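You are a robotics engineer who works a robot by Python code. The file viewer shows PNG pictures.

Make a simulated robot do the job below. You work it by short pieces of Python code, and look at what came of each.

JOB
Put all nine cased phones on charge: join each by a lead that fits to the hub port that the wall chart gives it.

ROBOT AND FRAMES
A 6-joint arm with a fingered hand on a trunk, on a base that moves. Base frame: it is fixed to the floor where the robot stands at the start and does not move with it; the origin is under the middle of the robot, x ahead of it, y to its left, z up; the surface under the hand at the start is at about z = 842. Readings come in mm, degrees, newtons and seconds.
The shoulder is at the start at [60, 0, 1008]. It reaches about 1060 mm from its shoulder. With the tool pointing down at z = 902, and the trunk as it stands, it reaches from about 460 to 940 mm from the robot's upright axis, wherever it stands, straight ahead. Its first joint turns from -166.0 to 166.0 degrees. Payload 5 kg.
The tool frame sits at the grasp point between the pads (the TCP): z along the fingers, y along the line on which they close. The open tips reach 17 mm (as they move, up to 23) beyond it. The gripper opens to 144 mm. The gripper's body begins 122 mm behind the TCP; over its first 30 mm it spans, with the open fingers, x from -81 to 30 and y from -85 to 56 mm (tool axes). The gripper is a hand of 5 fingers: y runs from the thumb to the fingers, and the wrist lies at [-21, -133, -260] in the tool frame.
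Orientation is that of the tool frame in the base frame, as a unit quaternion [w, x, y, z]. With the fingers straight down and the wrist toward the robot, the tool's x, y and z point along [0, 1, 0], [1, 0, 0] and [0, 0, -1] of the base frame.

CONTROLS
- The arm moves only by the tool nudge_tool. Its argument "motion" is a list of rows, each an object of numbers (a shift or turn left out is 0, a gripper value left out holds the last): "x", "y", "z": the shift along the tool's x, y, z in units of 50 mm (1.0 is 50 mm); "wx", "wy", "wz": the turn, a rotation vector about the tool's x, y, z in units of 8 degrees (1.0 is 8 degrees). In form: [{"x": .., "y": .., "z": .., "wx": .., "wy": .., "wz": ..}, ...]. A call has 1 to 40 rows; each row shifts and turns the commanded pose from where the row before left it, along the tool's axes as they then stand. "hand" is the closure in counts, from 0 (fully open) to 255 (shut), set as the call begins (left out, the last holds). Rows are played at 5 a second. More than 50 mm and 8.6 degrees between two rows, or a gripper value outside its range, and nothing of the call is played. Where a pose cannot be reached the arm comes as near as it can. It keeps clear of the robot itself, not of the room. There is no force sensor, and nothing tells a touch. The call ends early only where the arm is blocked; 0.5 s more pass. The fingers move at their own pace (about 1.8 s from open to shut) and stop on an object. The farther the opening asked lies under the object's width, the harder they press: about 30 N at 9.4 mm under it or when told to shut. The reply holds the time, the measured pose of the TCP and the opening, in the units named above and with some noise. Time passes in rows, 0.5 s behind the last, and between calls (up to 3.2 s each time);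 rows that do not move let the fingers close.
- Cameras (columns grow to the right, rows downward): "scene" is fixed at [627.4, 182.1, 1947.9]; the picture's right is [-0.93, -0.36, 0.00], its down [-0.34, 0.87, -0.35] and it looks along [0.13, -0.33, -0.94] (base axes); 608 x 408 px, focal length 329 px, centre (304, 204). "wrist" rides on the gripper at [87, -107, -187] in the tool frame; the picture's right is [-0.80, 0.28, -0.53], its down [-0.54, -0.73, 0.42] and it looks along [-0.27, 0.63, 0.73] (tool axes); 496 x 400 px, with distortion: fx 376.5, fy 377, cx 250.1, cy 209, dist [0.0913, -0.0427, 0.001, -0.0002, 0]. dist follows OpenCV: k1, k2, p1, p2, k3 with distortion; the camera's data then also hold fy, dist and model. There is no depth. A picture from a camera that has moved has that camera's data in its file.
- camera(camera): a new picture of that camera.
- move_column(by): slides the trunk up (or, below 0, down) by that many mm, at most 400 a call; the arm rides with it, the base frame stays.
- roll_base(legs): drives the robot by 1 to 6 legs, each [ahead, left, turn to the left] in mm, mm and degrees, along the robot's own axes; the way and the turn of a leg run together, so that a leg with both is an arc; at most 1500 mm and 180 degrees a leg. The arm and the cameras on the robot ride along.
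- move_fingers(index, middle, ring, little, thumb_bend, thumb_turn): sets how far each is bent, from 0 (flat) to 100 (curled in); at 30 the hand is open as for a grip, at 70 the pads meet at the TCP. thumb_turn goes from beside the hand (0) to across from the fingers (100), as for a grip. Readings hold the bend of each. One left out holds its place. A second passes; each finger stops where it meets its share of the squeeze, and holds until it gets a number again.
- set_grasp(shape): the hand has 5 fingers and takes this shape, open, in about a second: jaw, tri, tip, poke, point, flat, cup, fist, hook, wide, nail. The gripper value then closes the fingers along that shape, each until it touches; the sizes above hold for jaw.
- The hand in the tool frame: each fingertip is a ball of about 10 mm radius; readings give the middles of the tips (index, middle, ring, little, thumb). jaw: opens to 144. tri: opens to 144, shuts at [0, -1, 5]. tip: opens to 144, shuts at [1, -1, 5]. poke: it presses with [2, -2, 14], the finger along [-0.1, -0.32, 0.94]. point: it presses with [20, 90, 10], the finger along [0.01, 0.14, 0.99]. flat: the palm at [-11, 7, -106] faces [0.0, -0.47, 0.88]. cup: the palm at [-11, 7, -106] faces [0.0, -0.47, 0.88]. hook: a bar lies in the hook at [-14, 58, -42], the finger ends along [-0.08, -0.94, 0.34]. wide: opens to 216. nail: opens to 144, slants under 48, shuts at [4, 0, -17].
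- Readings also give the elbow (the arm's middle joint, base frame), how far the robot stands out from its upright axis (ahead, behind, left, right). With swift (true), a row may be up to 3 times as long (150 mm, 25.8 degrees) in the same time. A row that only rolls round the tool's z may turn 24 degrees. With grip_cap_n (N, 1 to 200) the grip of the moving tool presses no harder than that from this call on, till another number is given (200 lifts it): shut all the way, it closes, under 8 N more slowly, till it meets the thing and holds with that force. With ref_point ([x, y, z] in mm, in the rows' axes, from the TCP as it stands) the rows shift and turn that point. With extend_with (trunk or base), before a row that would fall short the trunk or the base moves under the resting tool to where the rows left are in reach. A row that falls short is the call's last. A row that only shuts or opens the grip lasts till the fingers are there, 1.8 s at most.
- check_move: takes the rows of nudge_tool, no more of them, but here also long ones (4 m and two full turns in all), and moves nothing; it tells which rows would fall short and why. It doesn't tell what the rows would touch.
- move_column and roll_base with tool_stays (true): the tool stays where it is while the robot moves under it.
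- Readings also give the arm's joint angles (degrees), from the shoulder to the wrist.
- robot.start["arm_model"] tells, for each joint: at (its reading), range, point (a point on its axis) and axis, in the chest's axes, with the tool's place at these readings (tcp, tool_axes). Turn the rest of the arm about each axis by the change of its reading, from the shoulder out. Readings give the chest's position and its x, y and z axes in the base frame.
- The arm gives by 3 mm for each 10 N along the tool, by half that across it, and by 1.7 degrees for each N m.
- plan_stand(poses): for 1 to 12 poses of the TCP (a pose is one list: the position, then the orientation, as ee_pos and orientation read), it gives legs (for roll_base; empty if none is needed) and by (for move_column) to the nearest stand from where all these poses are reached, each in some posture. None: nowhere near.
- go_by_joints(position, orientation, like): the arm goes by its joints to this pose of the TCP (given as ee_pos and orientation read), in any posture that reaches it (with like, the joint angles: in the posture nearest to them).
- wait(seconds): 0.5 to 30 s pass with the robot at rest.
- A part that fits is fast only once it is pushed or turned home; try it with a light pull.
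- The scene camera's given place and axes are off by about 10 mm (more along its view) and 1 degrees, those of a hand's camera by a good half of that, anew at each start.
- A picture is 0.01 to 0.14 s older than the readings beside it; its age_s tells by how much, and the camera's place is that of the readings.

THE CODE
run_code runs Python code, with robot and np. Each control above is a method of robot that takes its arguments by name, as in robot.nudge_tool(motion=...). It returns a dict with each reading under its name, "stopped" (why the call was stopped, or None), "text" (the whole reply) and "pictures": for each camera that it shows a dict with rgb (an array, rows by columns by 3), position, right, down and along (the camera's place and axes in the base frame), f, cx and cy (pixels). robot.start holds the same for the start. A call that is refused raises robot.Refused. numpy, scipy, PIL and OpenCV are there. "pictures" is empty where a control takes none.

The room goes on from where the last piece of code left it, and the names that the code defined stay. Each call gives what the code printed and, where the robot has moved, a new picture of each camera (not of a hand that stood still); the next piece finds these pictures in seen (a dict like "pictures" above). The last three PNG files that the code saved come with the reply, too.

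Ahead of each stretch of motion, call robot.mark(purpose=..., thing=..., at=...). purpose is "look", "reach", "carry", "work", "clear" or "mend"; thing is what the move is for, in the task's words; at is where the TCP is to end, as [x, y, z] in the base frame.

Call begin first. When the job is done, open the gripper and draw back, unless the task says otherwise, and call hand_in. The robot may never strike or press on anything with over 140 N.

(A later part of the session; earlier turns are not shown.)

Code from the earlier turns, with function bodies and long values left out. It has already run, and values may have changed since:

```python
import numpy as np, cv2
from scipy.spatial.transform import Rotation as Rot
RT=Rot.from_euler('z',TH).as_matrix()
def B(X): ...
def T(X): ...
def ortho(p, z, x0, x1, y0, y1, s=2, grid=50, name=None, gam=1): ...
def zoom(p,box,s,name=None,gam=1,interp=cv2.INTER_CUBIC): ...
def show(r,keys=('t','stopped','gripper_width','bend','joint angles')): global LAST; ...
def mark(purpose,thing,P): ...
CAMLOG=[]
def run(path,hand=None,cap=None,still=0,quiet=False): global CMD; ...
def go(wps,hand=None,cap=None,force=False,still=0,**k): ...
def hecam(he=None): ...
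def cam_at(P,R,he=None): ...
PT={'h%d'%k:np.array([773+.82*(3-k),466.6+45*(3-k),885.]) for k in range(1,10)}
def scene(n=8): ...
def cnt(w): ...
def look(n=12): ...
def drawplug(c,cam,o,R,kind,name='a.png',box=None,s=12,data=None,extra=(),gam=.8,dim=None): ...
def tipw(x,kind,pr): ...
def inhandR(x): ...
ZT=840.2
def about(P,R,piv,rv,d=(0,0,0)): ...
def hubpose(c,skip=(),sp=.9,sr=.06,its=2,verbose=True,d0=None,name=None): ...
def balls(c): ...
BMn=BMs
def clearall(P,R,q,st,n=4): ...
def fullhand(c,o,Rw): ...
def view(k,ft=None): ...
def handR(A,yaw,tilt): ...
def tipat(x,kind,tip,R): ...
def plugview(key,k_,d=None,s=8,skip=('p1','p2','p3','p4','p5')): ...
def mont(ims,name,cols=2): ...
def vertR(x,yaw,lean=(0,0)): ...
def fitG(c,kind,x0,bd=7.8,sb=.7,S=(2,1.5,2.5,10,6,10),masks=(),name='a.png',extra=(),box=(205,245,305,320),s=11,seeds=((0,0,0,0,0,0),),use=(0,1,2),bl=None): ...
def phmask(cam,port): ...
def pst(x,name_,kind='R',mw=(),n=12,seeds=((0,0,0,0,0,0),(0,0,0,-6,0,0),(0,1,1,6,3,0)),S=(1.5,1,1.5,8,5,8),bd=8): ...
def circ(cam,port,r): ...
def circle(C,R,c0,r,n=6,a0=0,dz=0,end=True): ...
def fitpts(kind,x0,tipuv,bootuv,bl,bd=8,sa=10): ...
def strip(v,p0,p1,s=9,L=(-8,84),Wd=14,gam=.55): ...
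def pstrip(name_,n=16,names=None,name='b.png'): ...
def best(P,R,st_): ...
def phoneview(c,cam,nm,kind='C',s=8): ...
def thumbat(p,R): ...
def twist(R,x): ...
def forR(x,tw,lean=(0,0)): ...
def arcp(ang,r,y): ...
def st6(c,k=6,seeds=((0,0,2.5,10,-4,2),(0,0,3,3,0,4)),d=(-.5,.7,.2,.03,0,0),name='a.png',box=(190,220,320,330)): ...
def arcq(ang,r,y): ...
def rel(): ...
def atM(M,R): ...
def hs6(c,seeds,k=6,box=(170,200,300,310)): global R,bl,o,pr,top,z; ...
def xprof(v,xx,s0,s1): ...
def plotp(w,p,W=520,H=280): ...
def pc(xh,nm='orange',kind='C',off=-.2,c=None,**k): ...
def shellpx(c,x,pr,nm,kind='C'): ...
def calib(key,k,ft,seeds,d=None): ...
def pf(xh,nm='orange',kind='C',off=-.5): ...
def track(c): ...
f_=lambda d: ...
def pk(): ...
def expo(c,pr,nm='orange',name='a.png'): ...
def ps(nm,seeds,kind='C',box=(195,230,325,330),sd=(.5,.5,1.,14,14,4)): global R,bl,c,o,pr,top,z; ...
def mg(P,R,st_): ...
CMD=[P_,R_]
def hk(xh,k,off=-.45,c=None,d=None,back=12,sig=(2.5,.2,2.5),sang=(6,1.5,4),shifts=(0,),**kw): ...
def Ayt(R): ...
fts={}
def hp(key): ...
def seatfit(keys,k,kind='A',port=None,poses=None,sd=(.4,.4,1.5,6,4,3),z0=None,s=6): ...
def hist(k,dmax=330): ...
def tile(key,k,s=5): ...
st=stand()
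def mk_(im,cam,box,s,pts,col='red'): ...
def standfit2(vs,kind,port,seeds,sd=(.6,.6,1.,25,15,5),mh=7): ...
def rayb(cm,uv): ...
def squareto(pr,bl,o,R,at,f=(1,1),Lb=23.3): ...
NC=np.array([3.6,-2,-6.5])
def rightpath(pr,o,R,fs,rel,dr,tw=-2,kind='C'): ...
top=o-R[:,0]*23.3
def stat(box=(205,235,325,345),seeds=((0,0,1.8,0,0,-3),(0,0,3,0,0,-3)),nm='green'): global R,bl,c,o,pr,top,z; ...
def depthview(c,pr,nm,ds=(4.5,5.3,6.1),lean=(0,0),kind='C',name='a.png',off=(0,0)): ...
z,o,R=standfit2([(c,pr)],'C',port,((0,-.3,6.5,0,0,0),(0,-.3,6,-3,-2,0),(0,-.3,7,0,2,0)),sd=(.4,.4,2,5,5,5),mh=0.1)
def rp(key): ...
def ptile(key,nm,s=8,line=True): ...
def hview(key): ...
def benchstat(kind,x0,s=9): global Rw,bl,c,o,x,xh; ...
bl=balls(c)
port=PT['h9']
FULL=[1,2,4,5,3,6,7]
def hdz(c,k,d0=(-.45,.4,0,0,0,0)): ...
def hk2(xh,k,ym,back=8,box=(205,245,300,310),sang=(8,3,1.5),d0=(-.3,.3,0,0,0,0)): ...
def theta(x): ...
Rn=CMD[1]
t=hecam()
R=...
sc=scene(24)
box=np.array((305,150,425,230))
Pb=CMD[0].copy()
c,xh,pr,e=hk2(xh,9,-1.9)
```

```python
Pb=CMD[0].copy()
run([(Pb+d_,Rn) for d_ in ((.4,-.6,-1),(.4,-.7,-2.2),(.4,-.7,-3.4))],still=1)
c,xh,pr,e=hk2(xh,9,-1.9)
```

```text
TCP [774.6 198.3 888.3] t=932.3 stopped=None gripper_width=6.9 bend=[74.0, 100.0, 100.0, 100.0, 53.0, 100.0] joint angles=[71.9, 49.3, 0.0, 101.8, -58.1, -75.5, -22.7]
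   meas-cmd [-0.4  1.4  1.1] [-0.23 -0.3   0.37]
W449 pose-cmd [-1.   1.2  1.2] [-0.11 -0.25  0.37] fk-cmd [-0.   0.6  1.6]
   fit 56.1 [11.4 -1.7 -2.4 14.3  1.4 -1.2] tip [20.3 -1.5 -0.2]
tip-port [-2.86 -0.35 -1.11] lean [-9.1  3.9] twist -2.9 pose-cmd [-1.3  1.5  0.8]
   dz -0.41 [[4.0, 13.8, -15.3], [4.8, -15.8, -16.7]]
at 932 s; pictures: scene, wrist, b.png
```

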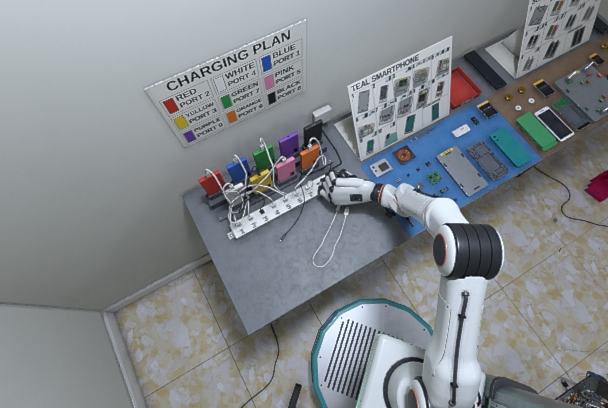

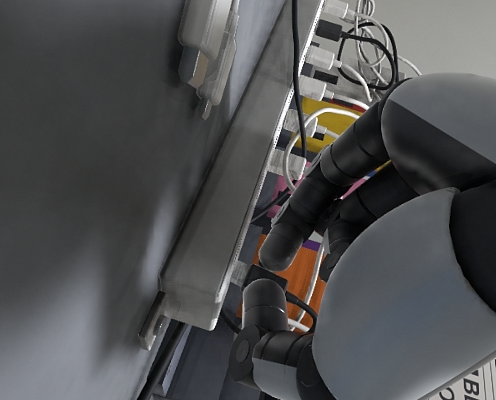

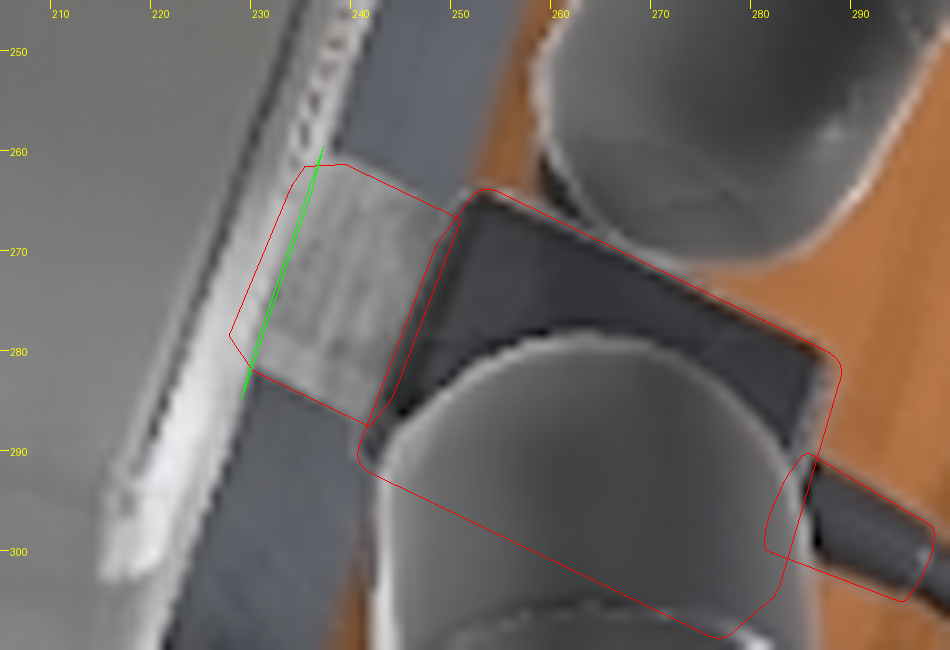

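```python
Pb,Rb=CMD[0].copy(),CMD[1].copy(); piv=tipw(xh,'A',CMD)
run([about(Pb,Rb,piv,(b,0,a),d_) for a,b,d_ in ((0,-.7,(-.3,-.1,-1)),(.5,-1.5,(-.7,-.2,-2)),(1,-2,(-1.2,-.3,-2.9)),(0,-2,(-1.5,-.3,-3.6)))],still=1); Rn=CMD[1]
c,xh,pr,e=hk2(xh,9,-1.0)
```

```text
TCP [773.  198.8 884.5] t=933.4 stopped=None gripper_width=7.3 bend=[74.0, 100.0, 100.0, 100.0, 52.0, 100.0] joint angles=[71.5, 48.9, 0.0, 102.5, -58.3, -73.7, -25.0]
   meas-cmd [-0.5  1.6  0.9] [ 0.12 -0.09  0.21]
W450 pose-cmd [-0.6  1.3  0.6] [ 0.13 -0.06  0.17] fk-cmd [0.7 0.5 1.7]
   fit 46.6 [ 8.  -0.7 -0.9 17.5  1.9 -1. ] tip [16.8 -0.4  1.9]
tip-port [-0.67  0.38 -2.73] lean [-6.   2.5] twist -3.3 pose-cmd [-0.9  1.6  0.3]
   dz -0.32 [[4.6, 13.0, -14.7], [4.0, -16.7, -17.2]]
at 934 s; pictures: scene, wrist, b.png
```

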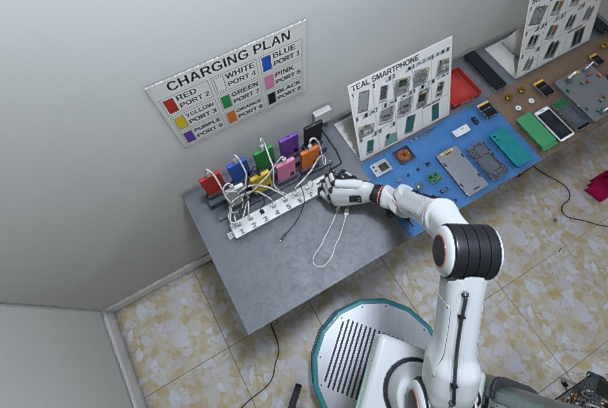

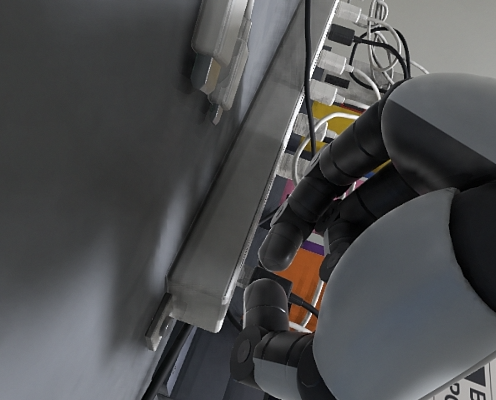

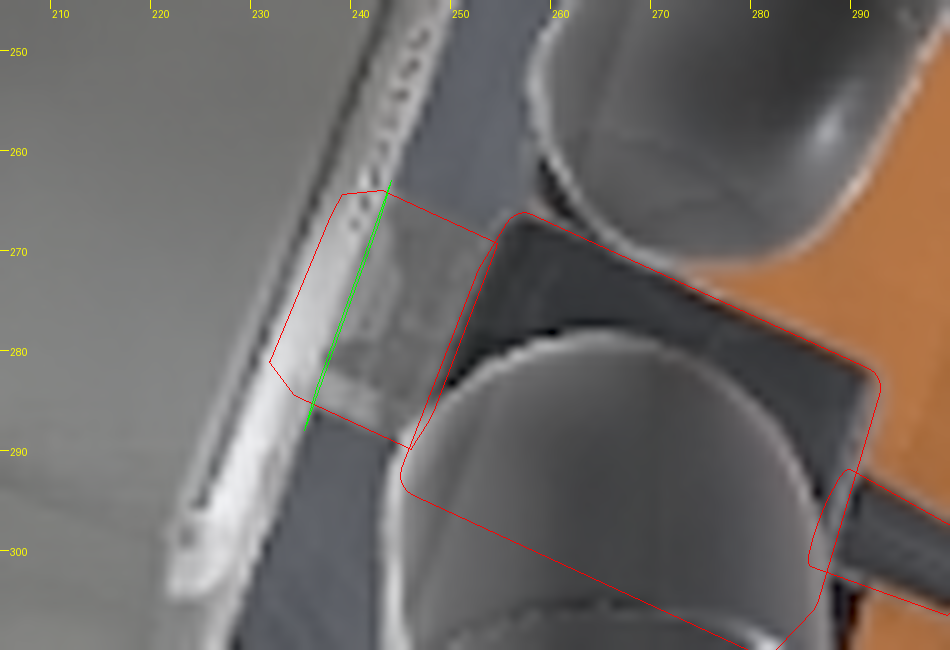

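```python
print(Ayt(CMD[1]),(CMD[0]+CMD[1]@BMn-port).round(1))
g0=(CMD[0]+[-.5,0,1.3],CMD[1])
g1=atM(port+[-12.5,0,24],handR(31,-5,1.5)); g2=atM(port+[-10,-.8,37.5],handR(55,-5,3))
mark('work','hub plug of the purple phone\'s lead, port 9',g2[0])
run([g0,g0],hand=cnt(14),still=1)
go([g1,g2],v=9,w=6,still=1)
def hstat(k,seeds,box=(185,225,315,340)):
    global c,pr,z,o,R,top,bl
    c=look(16); pr=hubpose(c,skip=tuple('p%d'%j for j in set(FULL)|{k}),verbose=False); port=PT['h%d'%k]
    z,o,R=standfit2([(c,pr)],'A',port,seeds,sd=(.6,.6,2,14,10,5),mh=3)
    drawplug(c,cam_at(*pr),B(o),RT@R,'A','a.png',box=box,s=8,gam=.7)
    top=o-R[:,0]*23.3; bl=balls(c)@pr[1].T+pr[0]; print('top',(top-port).round(1),'mid',(bl.mean(0)-port).round(1),'lag',(pr[0]-CMD[0]).round(1),[(R.T@(b-top)).round(1).tolist() for b in bl],Ayt(CMD[1]))
hstat(9,((0,0,2.7,8,-3,0),(0,0,2.7,18,-3,0),(0,0,2.7,0,0,0)))
```

```text
[23.8 -4.3 -0.1] [-11.7  -1.3  16.6]
TCP [772.5 199.7 885.3] t=934.8 stopped=None gripper_width=12.8 bend=[73.0, 100.0, 100.0, 100.0, 50.0, 100.0] joint angles=[71.5, 48.6, 0.0, 102.9, -58.2, -73.7, -25.1]
   meas-cmd [-0.5  2.5  0.4] [ 0.12 -0.09  0.21]
  sim: rows 8 err 0.0 jump 10 margin 45 q5 64..72 clear 15 ('knuckle', 'hub') q [ 68.  46.   0.  86. -96. -67.  30.]
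TCP [771.  200.1 897.7] t=937.0 stopped=None gripper_width=14.1 bend=[73.0, 96.0, 98.0, 99.0, 51.0, 100.0] joint angles=[68.2, 46.0, 0.0, 86.6, -95.8, -66.8, 30.2]
   meas-cmd [-0.1  1.6  1.3] [ 0.   -0.02  0.05]
W451 pose-cmd [0.  1.2 1.7] [ 0.03 -0.01  0.09] fk-cmd [0.7 0.6 2.7]
[(36.8, [-0.1, 0.5, 2.9, 5.6, -12.5, 1.2]), (36.6, [0.0, 0.3, 2.4, 2.9, -13.0, 1.7]), (36.4, [-0.1, 0.4, 2.9, 5.5, -12.3, 1.4])]
top [ 3.  -6.5 28.7] mid [-10.2   1.   38.2] lag [-0.1  1.2  1.3] [[-2.9, 26.5, -11.3], [-9.8, -8.0, -16.6]] [55. -5.  3.]
at 937 s; pictures: scene, wrist, a.png
```

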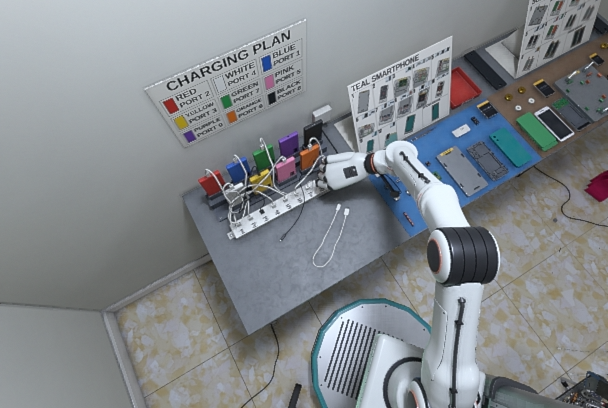

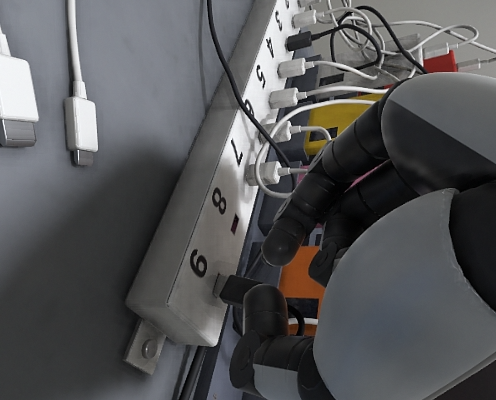

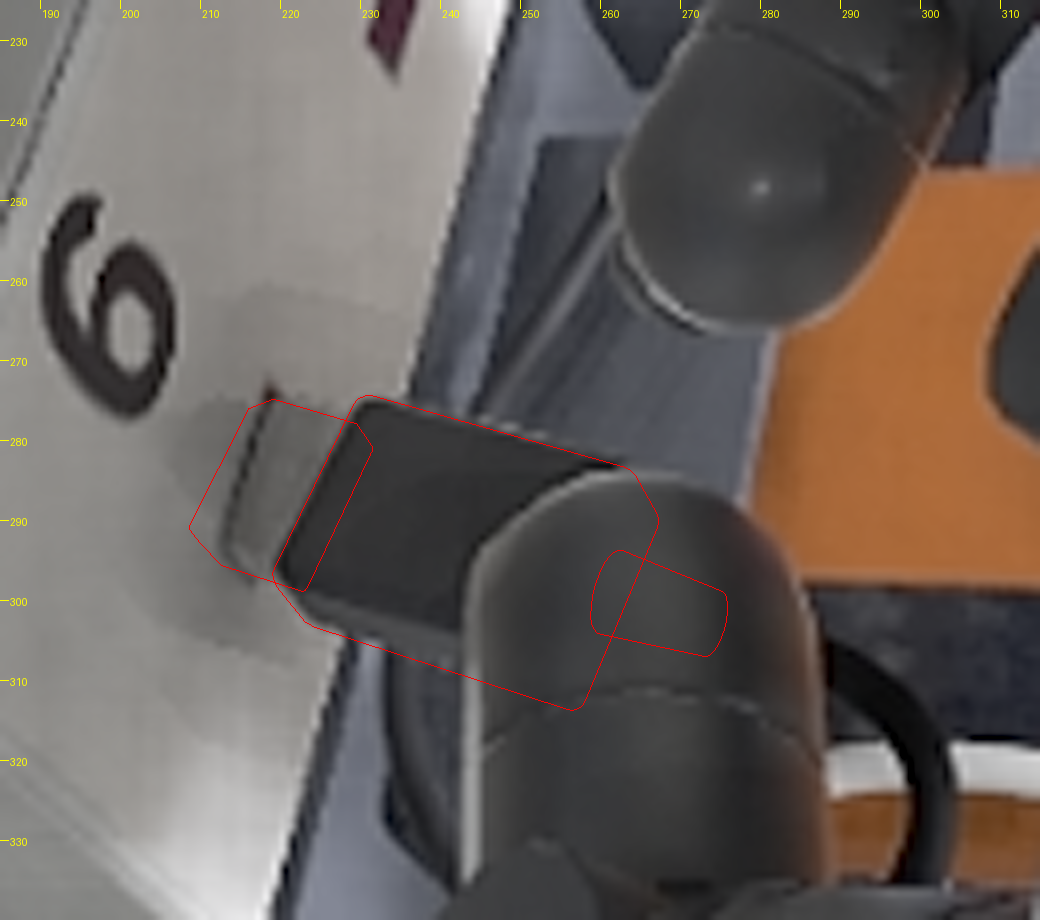

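```python
tgt=top+R@np.array([-6.2,0,-4]); print((tgt-port).round(1))
g=atM(tgt+[0,-1,-.5],handR(58,-3,9))
go([atM(tgt+[-7,-.5,1.5],handR(57,-4,8)),g],v=5,w=3,still=1)
hstat(9,((0,.3,2.8,6,-12,0),(0,.3,2.7,14,-10,0)))
```

```text
[-0.3 -7.9 35.1]
  sim: rows 6 err 0.0 jump 4 margin 62 q5 68..78 clear 27 ('curl', 'front') q [ 70.  53.   0.  76. -95. -78.  40.]
TCP [780.6 193.7 893.2] t=938.6 stopped=None gripper_width=14.5 bend=[73.0, 93.0, 95.0, 96.0, 52.0, 100.0] joint angles=[69.7, 52.6, 0.0, 76.3, -94.9, -77.5, 40.1]
   meas-cmd [0.4 1.4 0.1] [-0.32 -0.02  0.14]
W452 pose-cmd [0.3 1.1 0.2] [-0.33  0.01  0.14] fk-cmd [1.4 1.1 2.6]
[(16.1, [0.4, -0.1, -1.3, 7.9, -5.7, -1.9]), (13.6, [0.1, -0.5, 3.8, -8.2, -2.3, 0.8])]
top [ 4.9 -3.3 33.3] mid [-0.6 -6.1 36.3] lag [0.2 1.4 1.4] [[-3.1, 15.2, -4.8], [-1.7, -20.7, -6.5]] [58. -3.  9.]
at 939 s; pictures: scene, wrist, a.png
```

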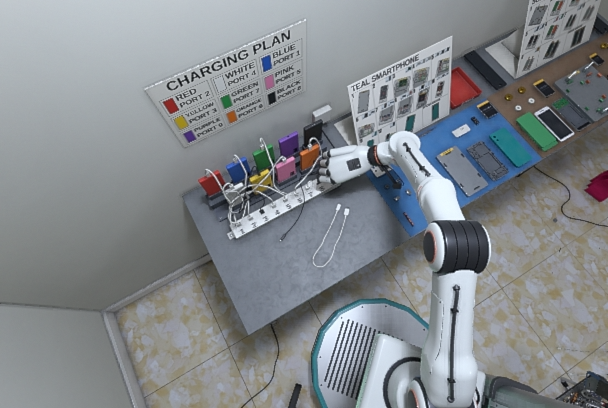

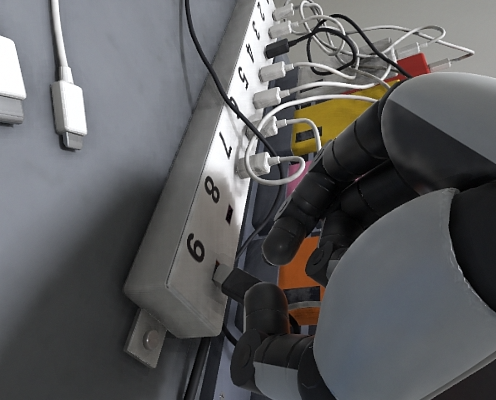

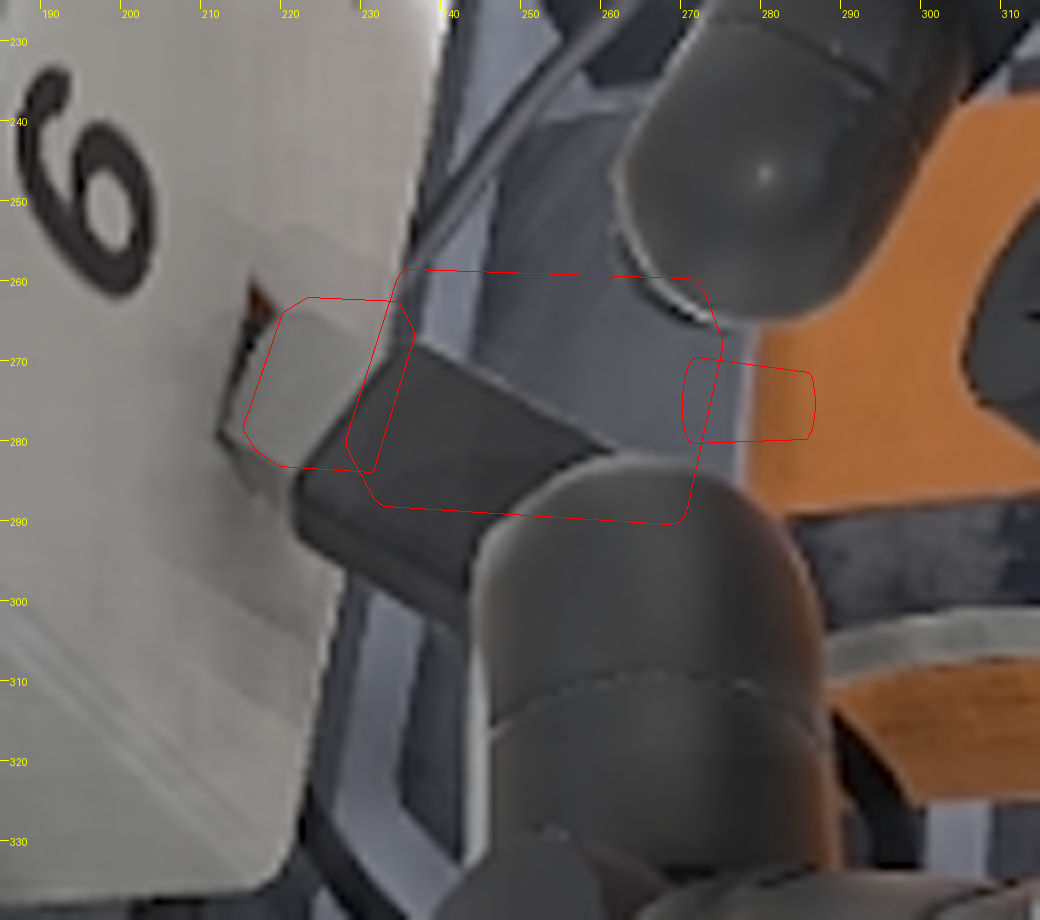

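```python
z,o,R=standfit2([(c,pr)],'A',port,((0,0,1.8,12,-30,0),(0,0,1.5,25,-24,0),(0,0,2,3,-34,0)),sd=(.8,1,2,30,30,6),mh=3)
drawplug(c,cam_at(*pr),B(o),RT@R,'A','a.png',box=(195,245,325,365),s=8,gam=.55)
top=o-R[:,0]*23.3; print((top-port).round(1),(bl-port).round(1),[(R.T@(b-top)).round(1).tolist() for b in bl])
sc=scene(24); box=np.array((305,150,365,200)); im=zoom(sc,box,17); mk_(im,sc,box,17,{'h9':port,'top':top}).save('b.png')
```

```text
[(38.3, [0.1, 1.0, 1.3, 27.0, -25.2, 0.0]), (38.1, [0.0, 1.0, 1.6, 28.8, -24.1, 0.7]), (26.9, [0.3, -0.1, -0.2, -5.3, -34.8, 4.7])]
[ 14.4 -12.3  24.7] [[  1.4  11.7  38.5]
 [ -2.5 -23.8  34.1]] [[4.5, 25.8, -15.7], [-4.8, -8.6, -20.2]]
at 939 s; pictures: a.png, b.png
```

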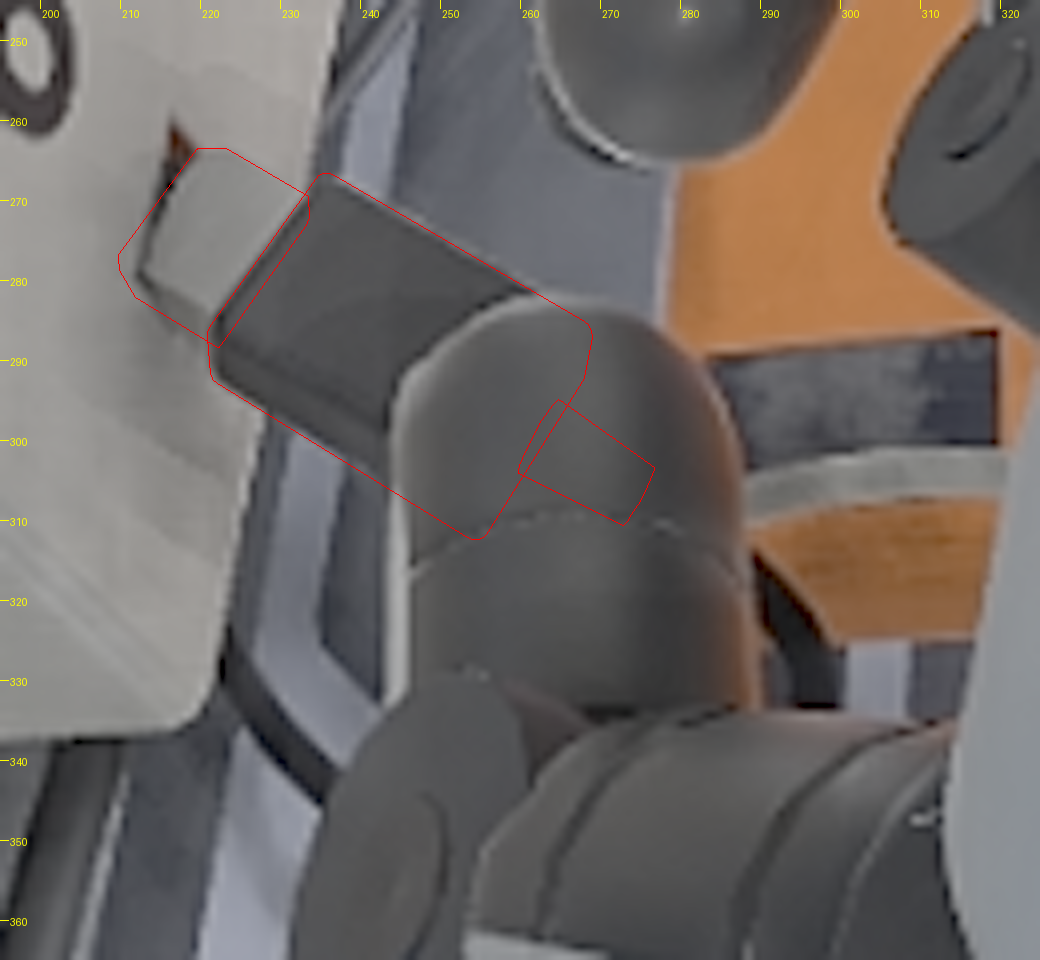

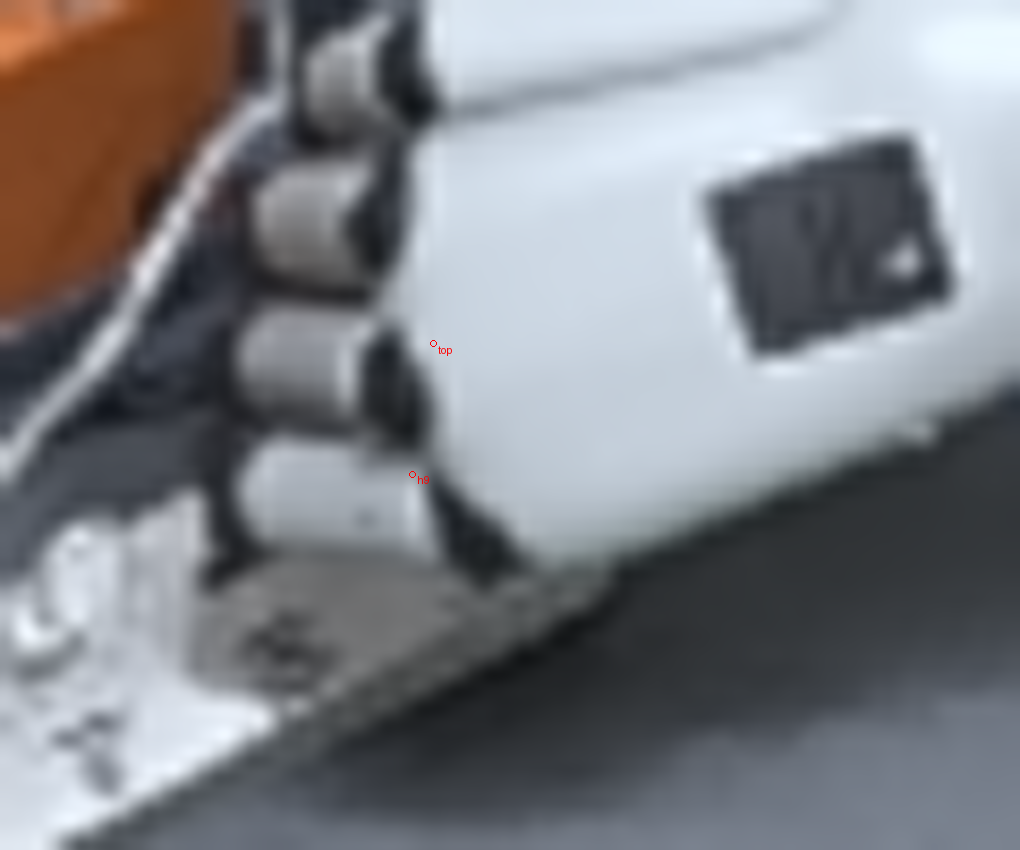

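```python
from PIL import Image
c=look(16)
print(c.keys())
im=Image.fromarray(np.clip(255*(c['f32']/255)**.7,0,255).astype(np.uint8)).resize((1240,1000),Image.BICUBIC); im.save('w.png')
s=scene()
print(type(s))
```

```text
W453 pose-cmd [0.3 1.1 0.2] [-0.33  0.01  0.14] fk-cmd [1.4 1.1 2.6]
dict_keys(['f', 'fy', 'cx', 'cy', 'dist', 'position', 'right', 'down', 'along', 'rgb', 'f32', 'key', 'cmd', 'pr', 'q', 'ft', 'st'])
<class 'dict'>
at 939 s; pictures: w.png
```

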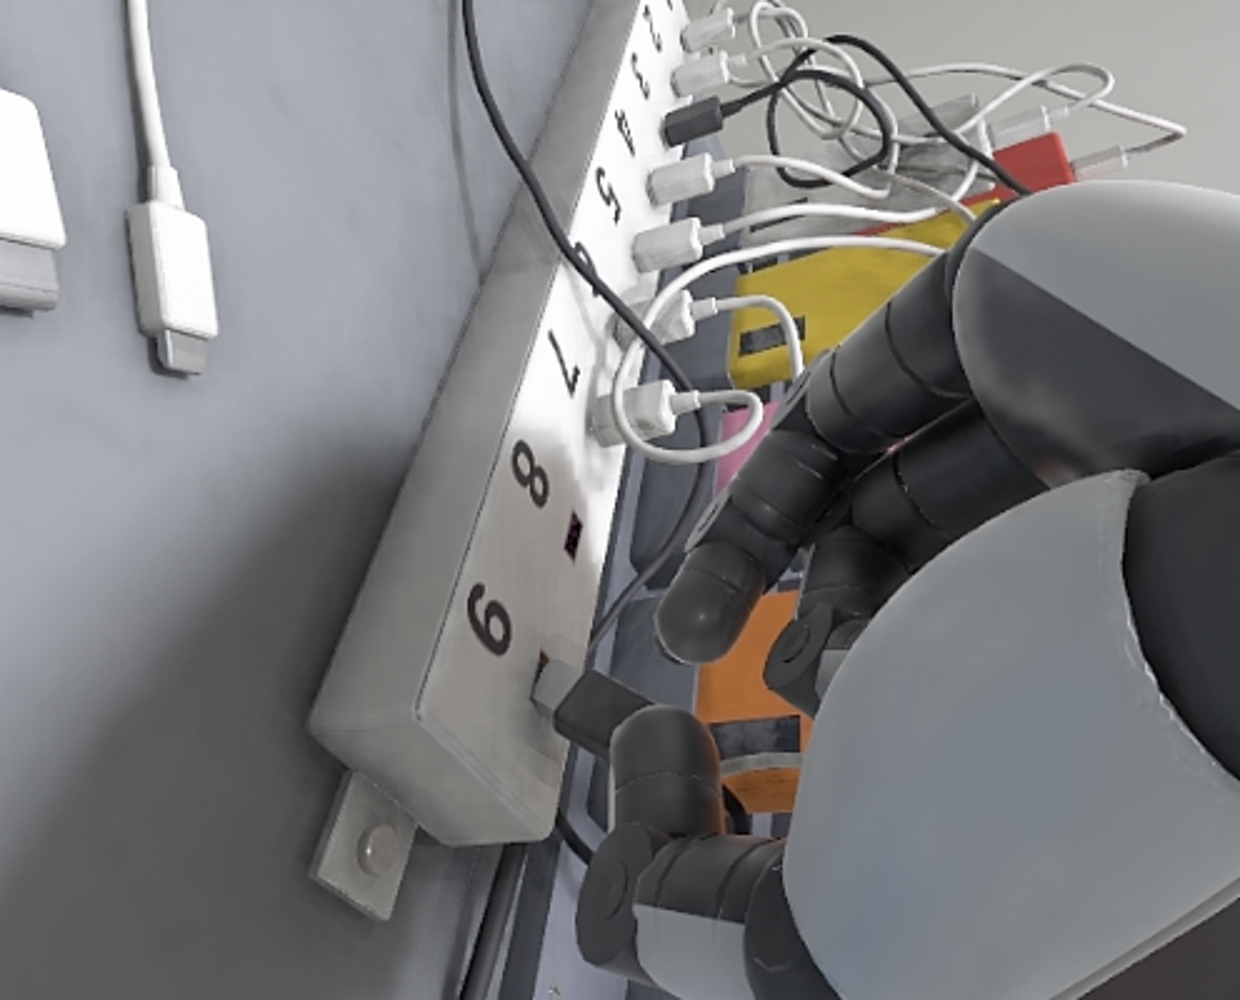

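```python
import inspect
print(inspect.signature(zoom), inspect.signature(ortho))
zoom(c,(200,240,320,380),8,gam=.6).save('w.png')
hstat(9,((0,0,7.7,27,-25,0),(0,0,7,20,-20,0)),box=(195,235,315,345))
print(z, o-port, R.round(2))
print(s.keys())
```

```text
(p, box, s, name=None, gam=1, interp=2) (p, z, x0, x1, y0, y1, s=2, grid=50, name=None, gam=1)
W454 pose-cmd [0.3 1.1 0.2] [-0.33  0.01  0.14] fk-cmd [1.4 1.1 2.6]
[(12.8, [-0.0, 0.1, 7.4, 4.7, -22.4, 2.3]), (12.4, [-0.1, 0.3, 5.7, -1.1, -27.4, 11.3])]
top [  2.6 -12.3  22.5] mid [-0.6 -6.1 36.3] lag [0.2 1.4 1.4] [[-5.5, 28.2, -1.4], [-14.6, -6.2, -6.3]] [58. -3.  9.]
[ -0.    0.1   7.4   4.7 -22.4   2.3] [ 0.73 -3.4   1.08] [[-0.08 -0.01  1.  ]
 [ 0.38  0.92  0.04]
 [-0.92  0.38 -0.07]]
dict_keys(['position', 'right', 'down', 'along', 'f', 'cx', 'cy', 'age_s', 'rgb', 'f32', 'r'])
at 939 s; pictures: w.png, a.png
```

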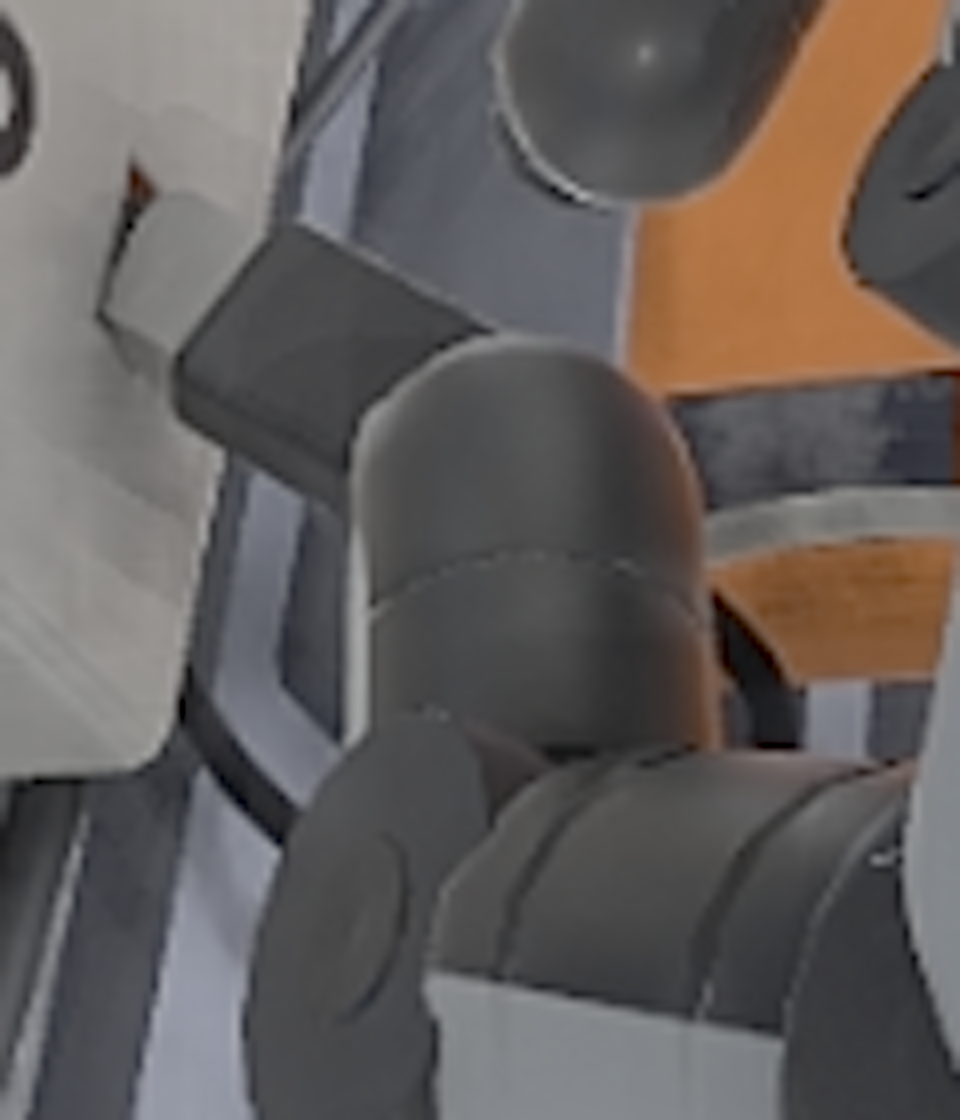

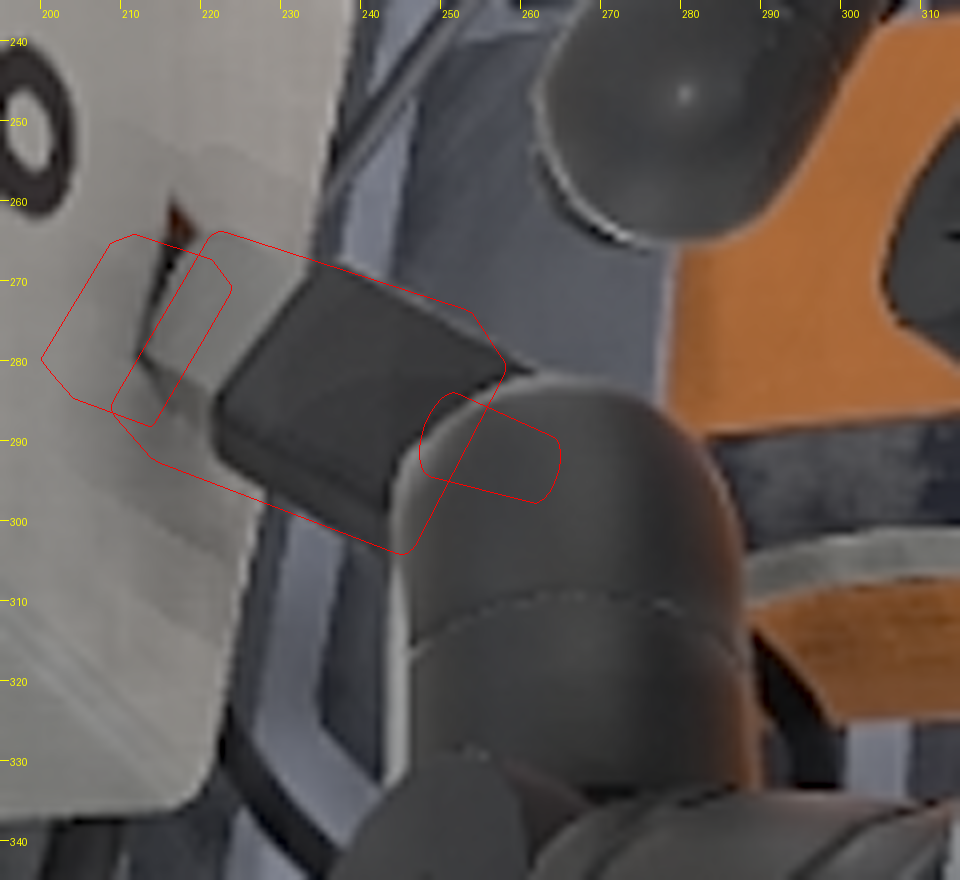

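```python
hstat(9,((0,0,1.5,27,-25,0),(0,0,1.5,15,-25,0),(0,0,1.5,22,-25,-8)),box=(195,235,315,345))
print(z, o-port, R.round(2))
print(bl-port, c['ft'])
ortho(s,ZT+40,700,900,80,330,s=4,grid=50,name='s.png',gam=.7)
```

```text
W455 pose-cmd [0.3 1.1 0.2] [-0.33  0.01  0.14] fk-cmd [1.4 1.1 2.6]
[(33.6, [-0.1, 0.6, 1.3, 26.8, -24.5, 0.0]), (33.6, [-0.1, 0.6, 1.3, 26.8, -24.5, -0.0]), (32.5, [-0.1, 0.7, 1.6, 28.7, -22.8, -5.9])]
top [ 14.1 -12.4  24.9] mid [-0.6 -6.1 36.3] lag [0.2 1.4 1.4] [[4.2, 25.9, -15.4], [-4.7, -8.7, -19.8]] [58. -3.  9.]
[ -0.1   0.6   1.3  26.8 -24.5   0. ] [ 3.92 -3.08  6.11] [[-0.44  0.11  0.89]
 [ 0.4   0.91  0.08]
 [-0.81  0.39 -0.44]]
[[  1.41  11.66  38.45]
 [ -2.52 -23.77  34.06]] [[4.1, 17.9, -16.4], [-12.2, -5.5, -68.1], [-36.1, -10.1, -79.0], [-52.2, -10.6, -87.8], [3.3, -17.1, -18.1]]
at 939 s; pictures: a.png, s.png
```

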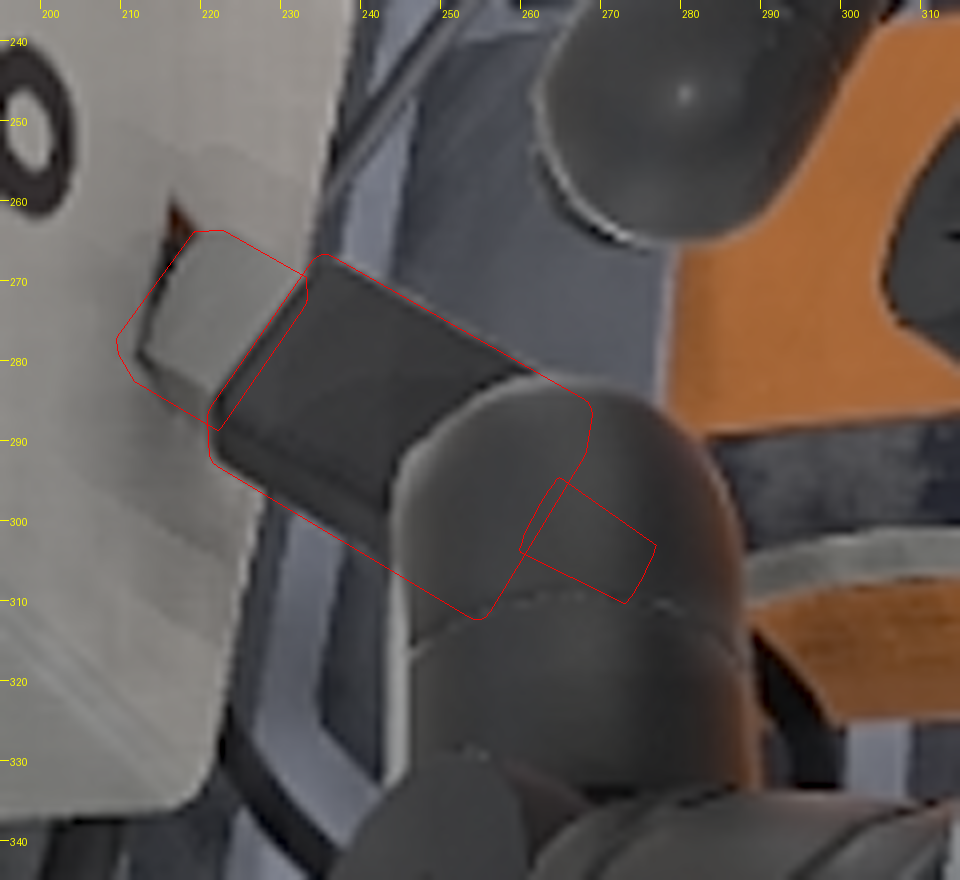

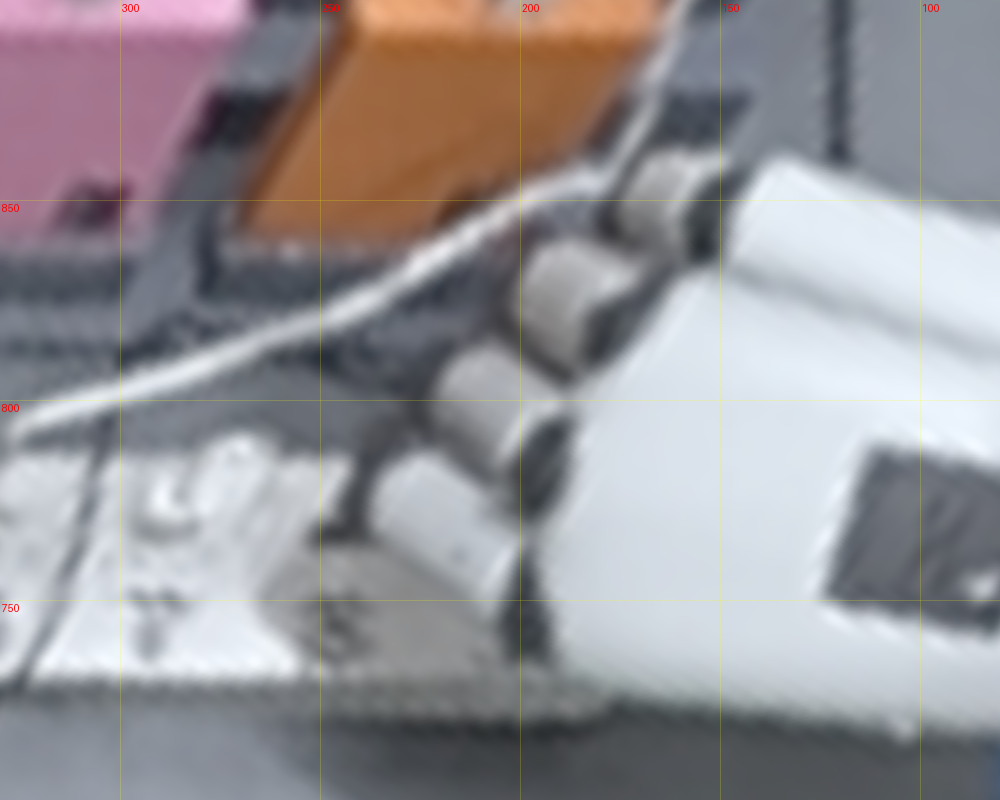

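```python
print(xh, inhandR(xh).T@(BMn-xh[:3]), inhandR(xh).T@(NC-xh[:3]))
print(port, PT['h8'], sorted(fts.keys()))
o9,R9=o.copy(),R.copy()
for A_,y_,t_ in((58,-3,9),(58,-6,18),(58,-6,22),(56,-7,23)):
    Rh=handR(A_,y_,t_); print(A_,y_,t_, fullhand(dict(c,pr=(pr[0],Rh)),o,R)[3:].round(1))
```

```text
[ 7.99 -0.7  -0.91 17.52  1.94 -0.97] [ -9.03  -0.36 -13.94] [-5.92 -1.04 -4.03]
[768.26 198.48 870.56] [769.02 243.47 870.56] [0, 1, 2, 3, 4, 5, 6, 7, 8, 9, 10, 11, 12, 13, 14, 15, 16, 17, 18, 19, 20, 21, 22, 23, 24, 26, 72]
58 -3 9 [29.5 13.8 -4.2]
58 -6 18 [29.1  4.5 -2.4]
58 -6 22 [29.2  1.  -0.5]
56 -7 23 [26.8 -0.4 -0.8]
at 939 s; pictures: none, as the robot has not moved
```

```python
for k_,v_ in list(globals().items()):
    if isinstance(v_,np.ndarray) and v_.shape==(6,) and 5<v_[3]<60: print(k_,v_.round(1),(inhandR(v_).T@(BMn-v_[:3])).round(1))
for i in range(432,456):
    try:
        v=view('W%d'%i); print(i,(v['pr'][0]-port).round(1),Ayt(v['pr'][1]),v['ft'][0],v['ft'][4])
    except Exception as e: print(i,e)
```

```text
x0 [16.6 -1.4 -2.9 19.5  4.   4.4] [-16.9   0.3  -8.9]
XH [12.9 -2.1 -4.6 23.9 -6.2 94.7] [-13.5  -7.4   1.6]
XU [10.6 -0.8 18.5 41.3  0.3 94.7] [-28.6 -21.9   2.4]
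X2 [13.6 -3.3 -6.6 23.9 -6.2 94.7] [-13.5  -5.4   0.2]
X5 [13.2 -2.7 -5.2 24.2 -6.6 95.2] [-13.6  -6.7   1.1]
X4 [13.2 -2.5 -5.3 23.9 -6.2 94.7] [-13.5  -6.6   1.1]
x_ [11.8 -2.3 -1.8 17.1 -3.2 -4. ] [-12.3   0.9 -12. ]
Xa [10.6 -1.  19.2 41.  -0.  96.6] [-28.9 -22.4   3.2]
y [17.5 -2.4 -4.1 28.2 -4.7 91.5] [-18.3  -4.7   0.8]
z [ -0.1   0.6   1.3  26.8 -24.5   0. ] [ -3.5  -4.  -17.9]
XH2 [17.7 -2.7 -5.8 22.5 -4.9 95.3] [-17.3  -4.8   0.8]
X3 [12.5 -1.3 -8.  21.3 -2.8 95.3] [-11.4  -5.    1.3]
xh [ 8.  -0.7 -0.9 17.5  1.9 -1. ] [ -9.   -0.4 -13.9]
x2 [17.  -2.2 -3.4 17.2  1.   4.1] [-16.7   0.2  -8.9]
x123 [15.3 -1.6 -4.  27.2 -4.2 23.5] [-16.3  -3.5  -5.1]
xq [ 7.8 -3.  -2.4 12.9 -1.5  7. ] [ -7.3  -0.4 -13.2]
x131 [13.5  0.7 -6.1 10.   2.8 38.7] [-11.7  -6.9  -5.9]
x132 [12.3  0.9 -6.7  9.3  3.9 38.6] [-10.4  -6.9  -5.7]
x135 [12.4  1.  -6.8  8.6  4.2 38.3] [-10.3  -6.8  -5.7]
x136 [12.2  0.9 -6.5  8.9  3.5 38.4] [-10.2  -7.   -5.8]
x137 [13.3  0.6 -6.7  8.6  2.  40.4] [-11.2  -7.   -5.4]
x138 [13.   0.6 -6.4 11.2  1.9 40. ] [-11.4  -6.9  -5.3]
x140 [13.   0.7 -6.2 11.5  2.3 40.4] [-11.4  -7.   -5.3]
x141 [12.7  0.9 -6.  13.6  3.5 39.6] [-11.5  -6.7  -5.4]
x151 [15.9 -2.2 -4.3 29.5 -5.2 98.4] [-16.8  -4.7   1.7]
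x152 [16.9 -1.8 -5.5 25.3 -4.5 96.4] [-16.8  -4.4   1.6]
xh2 [15.5 -2.4  0.6 25.4 -3.2 10.7] [-18.3  -2.2 -10.5]
xb [15.5 -0.6 -7.2 12.6 -1.4 33.3] [-13.7  -4.9  -5. ]
xh1 [16.4 -0.6 -6.9 13.9 -2.3 37.4] [-14.8  -5.3  -4.3]
xh3 [12.8  0.3 -6.6  7.   4.9 33. ] [-10.5  -5.8  -7.1]
xh4 [13.3  0.2 -7.3  5.2  6.1 32.3] [-10.6  -5.2  -7. ]
x6 [627.8 484.1 845.   50.4  -3.    1.8] [-1035.   -542.8   -51.8]
x0_ [ 18.   -0.7  -2.1  21.2   3.6 -23. ] [-18.8   3.6  -7.8]
xg [15.1 -2.2 -1.6 25.6 -1.8  5. ] [-17.   -0.7  -8.8]
x1 [ 13.4  -1.8  -5.7   9.   -0.6 -37.9] [-11.4   5.9  -7.5]
xc [18. -2. -8. 12.  0.  0.] [-15.9   0.4  -5.7]
z6 [-0.4  0.5  2.1 12.4 -4.5  0. ] [ -0.   -2.1 -19.4]
xr [ 8.6 -3.  -1.8 14.7 -1.5  7. ] [ -8.7  -0.4 -13.3]
xk [ 8.7 -3.  -2.2 12.9 -1.5  7. ] [ -8.3  -0.4 -13.2]
xh9 [15.1 -2.2 -1.6 29.6 -1.8  5. ] [-17.5  -0.7  -7.6]
x429 [14.7 -1.7 -1.6 31.   1.2  4.7] [-17.4  -0.1  -7.4]
x430 [15.1 -2.2 -1.6 29.6 -1.8 -0.4] [-17.6   0.1  -7.6]
x431 [16.6 -2.1 -2.6 17.7 -1.4 -4.5] [-16.7   0.8  -9.6]
x432 [14.8 -1.5  0.4 23.5 -1.9  5.1] [-17.2  -1.7 -11.3]
432 [ 9.1  3.1 36.7] [25.1  4.1  1.1] [3.8, 20.5, -15.5] [2.8, -20.8, -17.8]
433 [ 7.   2.2 26.9] [25.1  4.1  1.2] [3.8, 20.5, -15.5] [2.8, -20.8, -17.8]
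434 [ 7.   2.2 26.9] [25.1  4.1  1.2] [3.8, 20.5, -15.5] [2.8, -20.8, -17.8]
435 [ 7.5  3.  24.3] [25.1  4.1  1.1] [3.8, 20.5, -15.5] [2.8, -20.8, -17.8]
436 [10.5 -0.5 25. ] [24.   4.1  1.8] [3.8, 20.5, -15.5] [2.8, -20.8, -17.8]
437 [ 9.8  0.3 25.2] [24.   4.1  1.7] [3.8, 20.5, -15.5] [2.8, -20.8, -17.8]
438 [ 8.1  2.7 22.4] [24.   4.1  1.8] [3.8, 20.5, -15.5] [2.8, -20.8, -17.8]
439 [ 7.8  1.3 18.9] [24.   4.   1.8] [3.8, 20.5, -15.5] [2.8, -20.8, -17.8]
440 [ 6.1  3.3 22.8] [24.   4.1  1.8] [3.8, 20.5, -15.5] [2.8, -20.8, -17.8]
441 [ 7.3  2.9 21.6] [24.   4.   1.8] [3.8, 20.5, -15.5] [2.8, -20.8, -17.8]
442 [ 7.   1.8 19.6] [24.   4.1  1.8] [3.8, 20.5, -15.5] [2.8, -20.8, -17.8]
443 [ 8.3  2.8 20.3] [24.   4.   1.8] [3.8, 20.5, -15.5] [2.8, -20.8, -17.8]
444 [ 7.7  1.6 19.7] [24.   4.1  1.8] [3.8, 20.5, -15.5] [2.8, -20.8, -17.8]
445 [ 8.7  1.9 19. ] [23.7 -3.9  1.8] [3.8, 20.5, -15.5] [2.8, -20.8, -17.8]
446 [ 8.7 -0.4 18.8] [23.7 -3.9  1.7] [3.8, 20.5, -15.5] [2.8, -20.8, -17.8]
447 [ 8.8 -0.3 18.5] [23.6 -3.9  1.7] [3.8, 20.5, -15.5] [2.8, -20.8, -17.8]
448 [ 5.7 -0.3 19.4] [23.8 -3.9  1.8] [3.8, 20.5, -15.5] [2.8, -20.8, -17.8]
449 [ 5.8 -0.5 17.9] [23.7 -3.9  1.8] [3.8, 20.5, -15.5] [2.8, -20.8, -17.8]
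450 [ 4.7  0.  13.7] [23.7 -4.1 -0. ] [3.8, 20.5, -15.5] [2.8, -20.8, -17.8]
451 [ 2.8  1.3 27.5] [55.  -4.9  3. ] [3.8, 20.5, -15.5] [2.8, -20.8, -17.8]
452 [12.2 -5.1 22.8] [58.  -2.9  8.7] [3.8, 20.5, -15.5] [2.8, -20.8, -17.8]
453 [12.2 -5.1 22.8] [58.  -2.9  8.7] [3.8, 20.5, -15.5] [2.8, -20.8, -17.8]
454 [12.2 -5.1 22.8] [58.  -2.9  8.7] [3.8, 20.5, -15.5] [2.8, -20.8, -17.8]
455 [12.2 -5.1 22.8] [58.  -2.9  8.7] [3.8, 20.5, -15.5] [2.8, -20.8, -17.8]
at 939 s; pictures: none, as the robot has not moved
```

```python
ims=[zoom(view('W%d'%i),(195,225,345,385),4,gam=.6) for i in (447,450,451,452)]
mont(ims,'w.png')
```

```text
at 939 s; pictures: w.png
```

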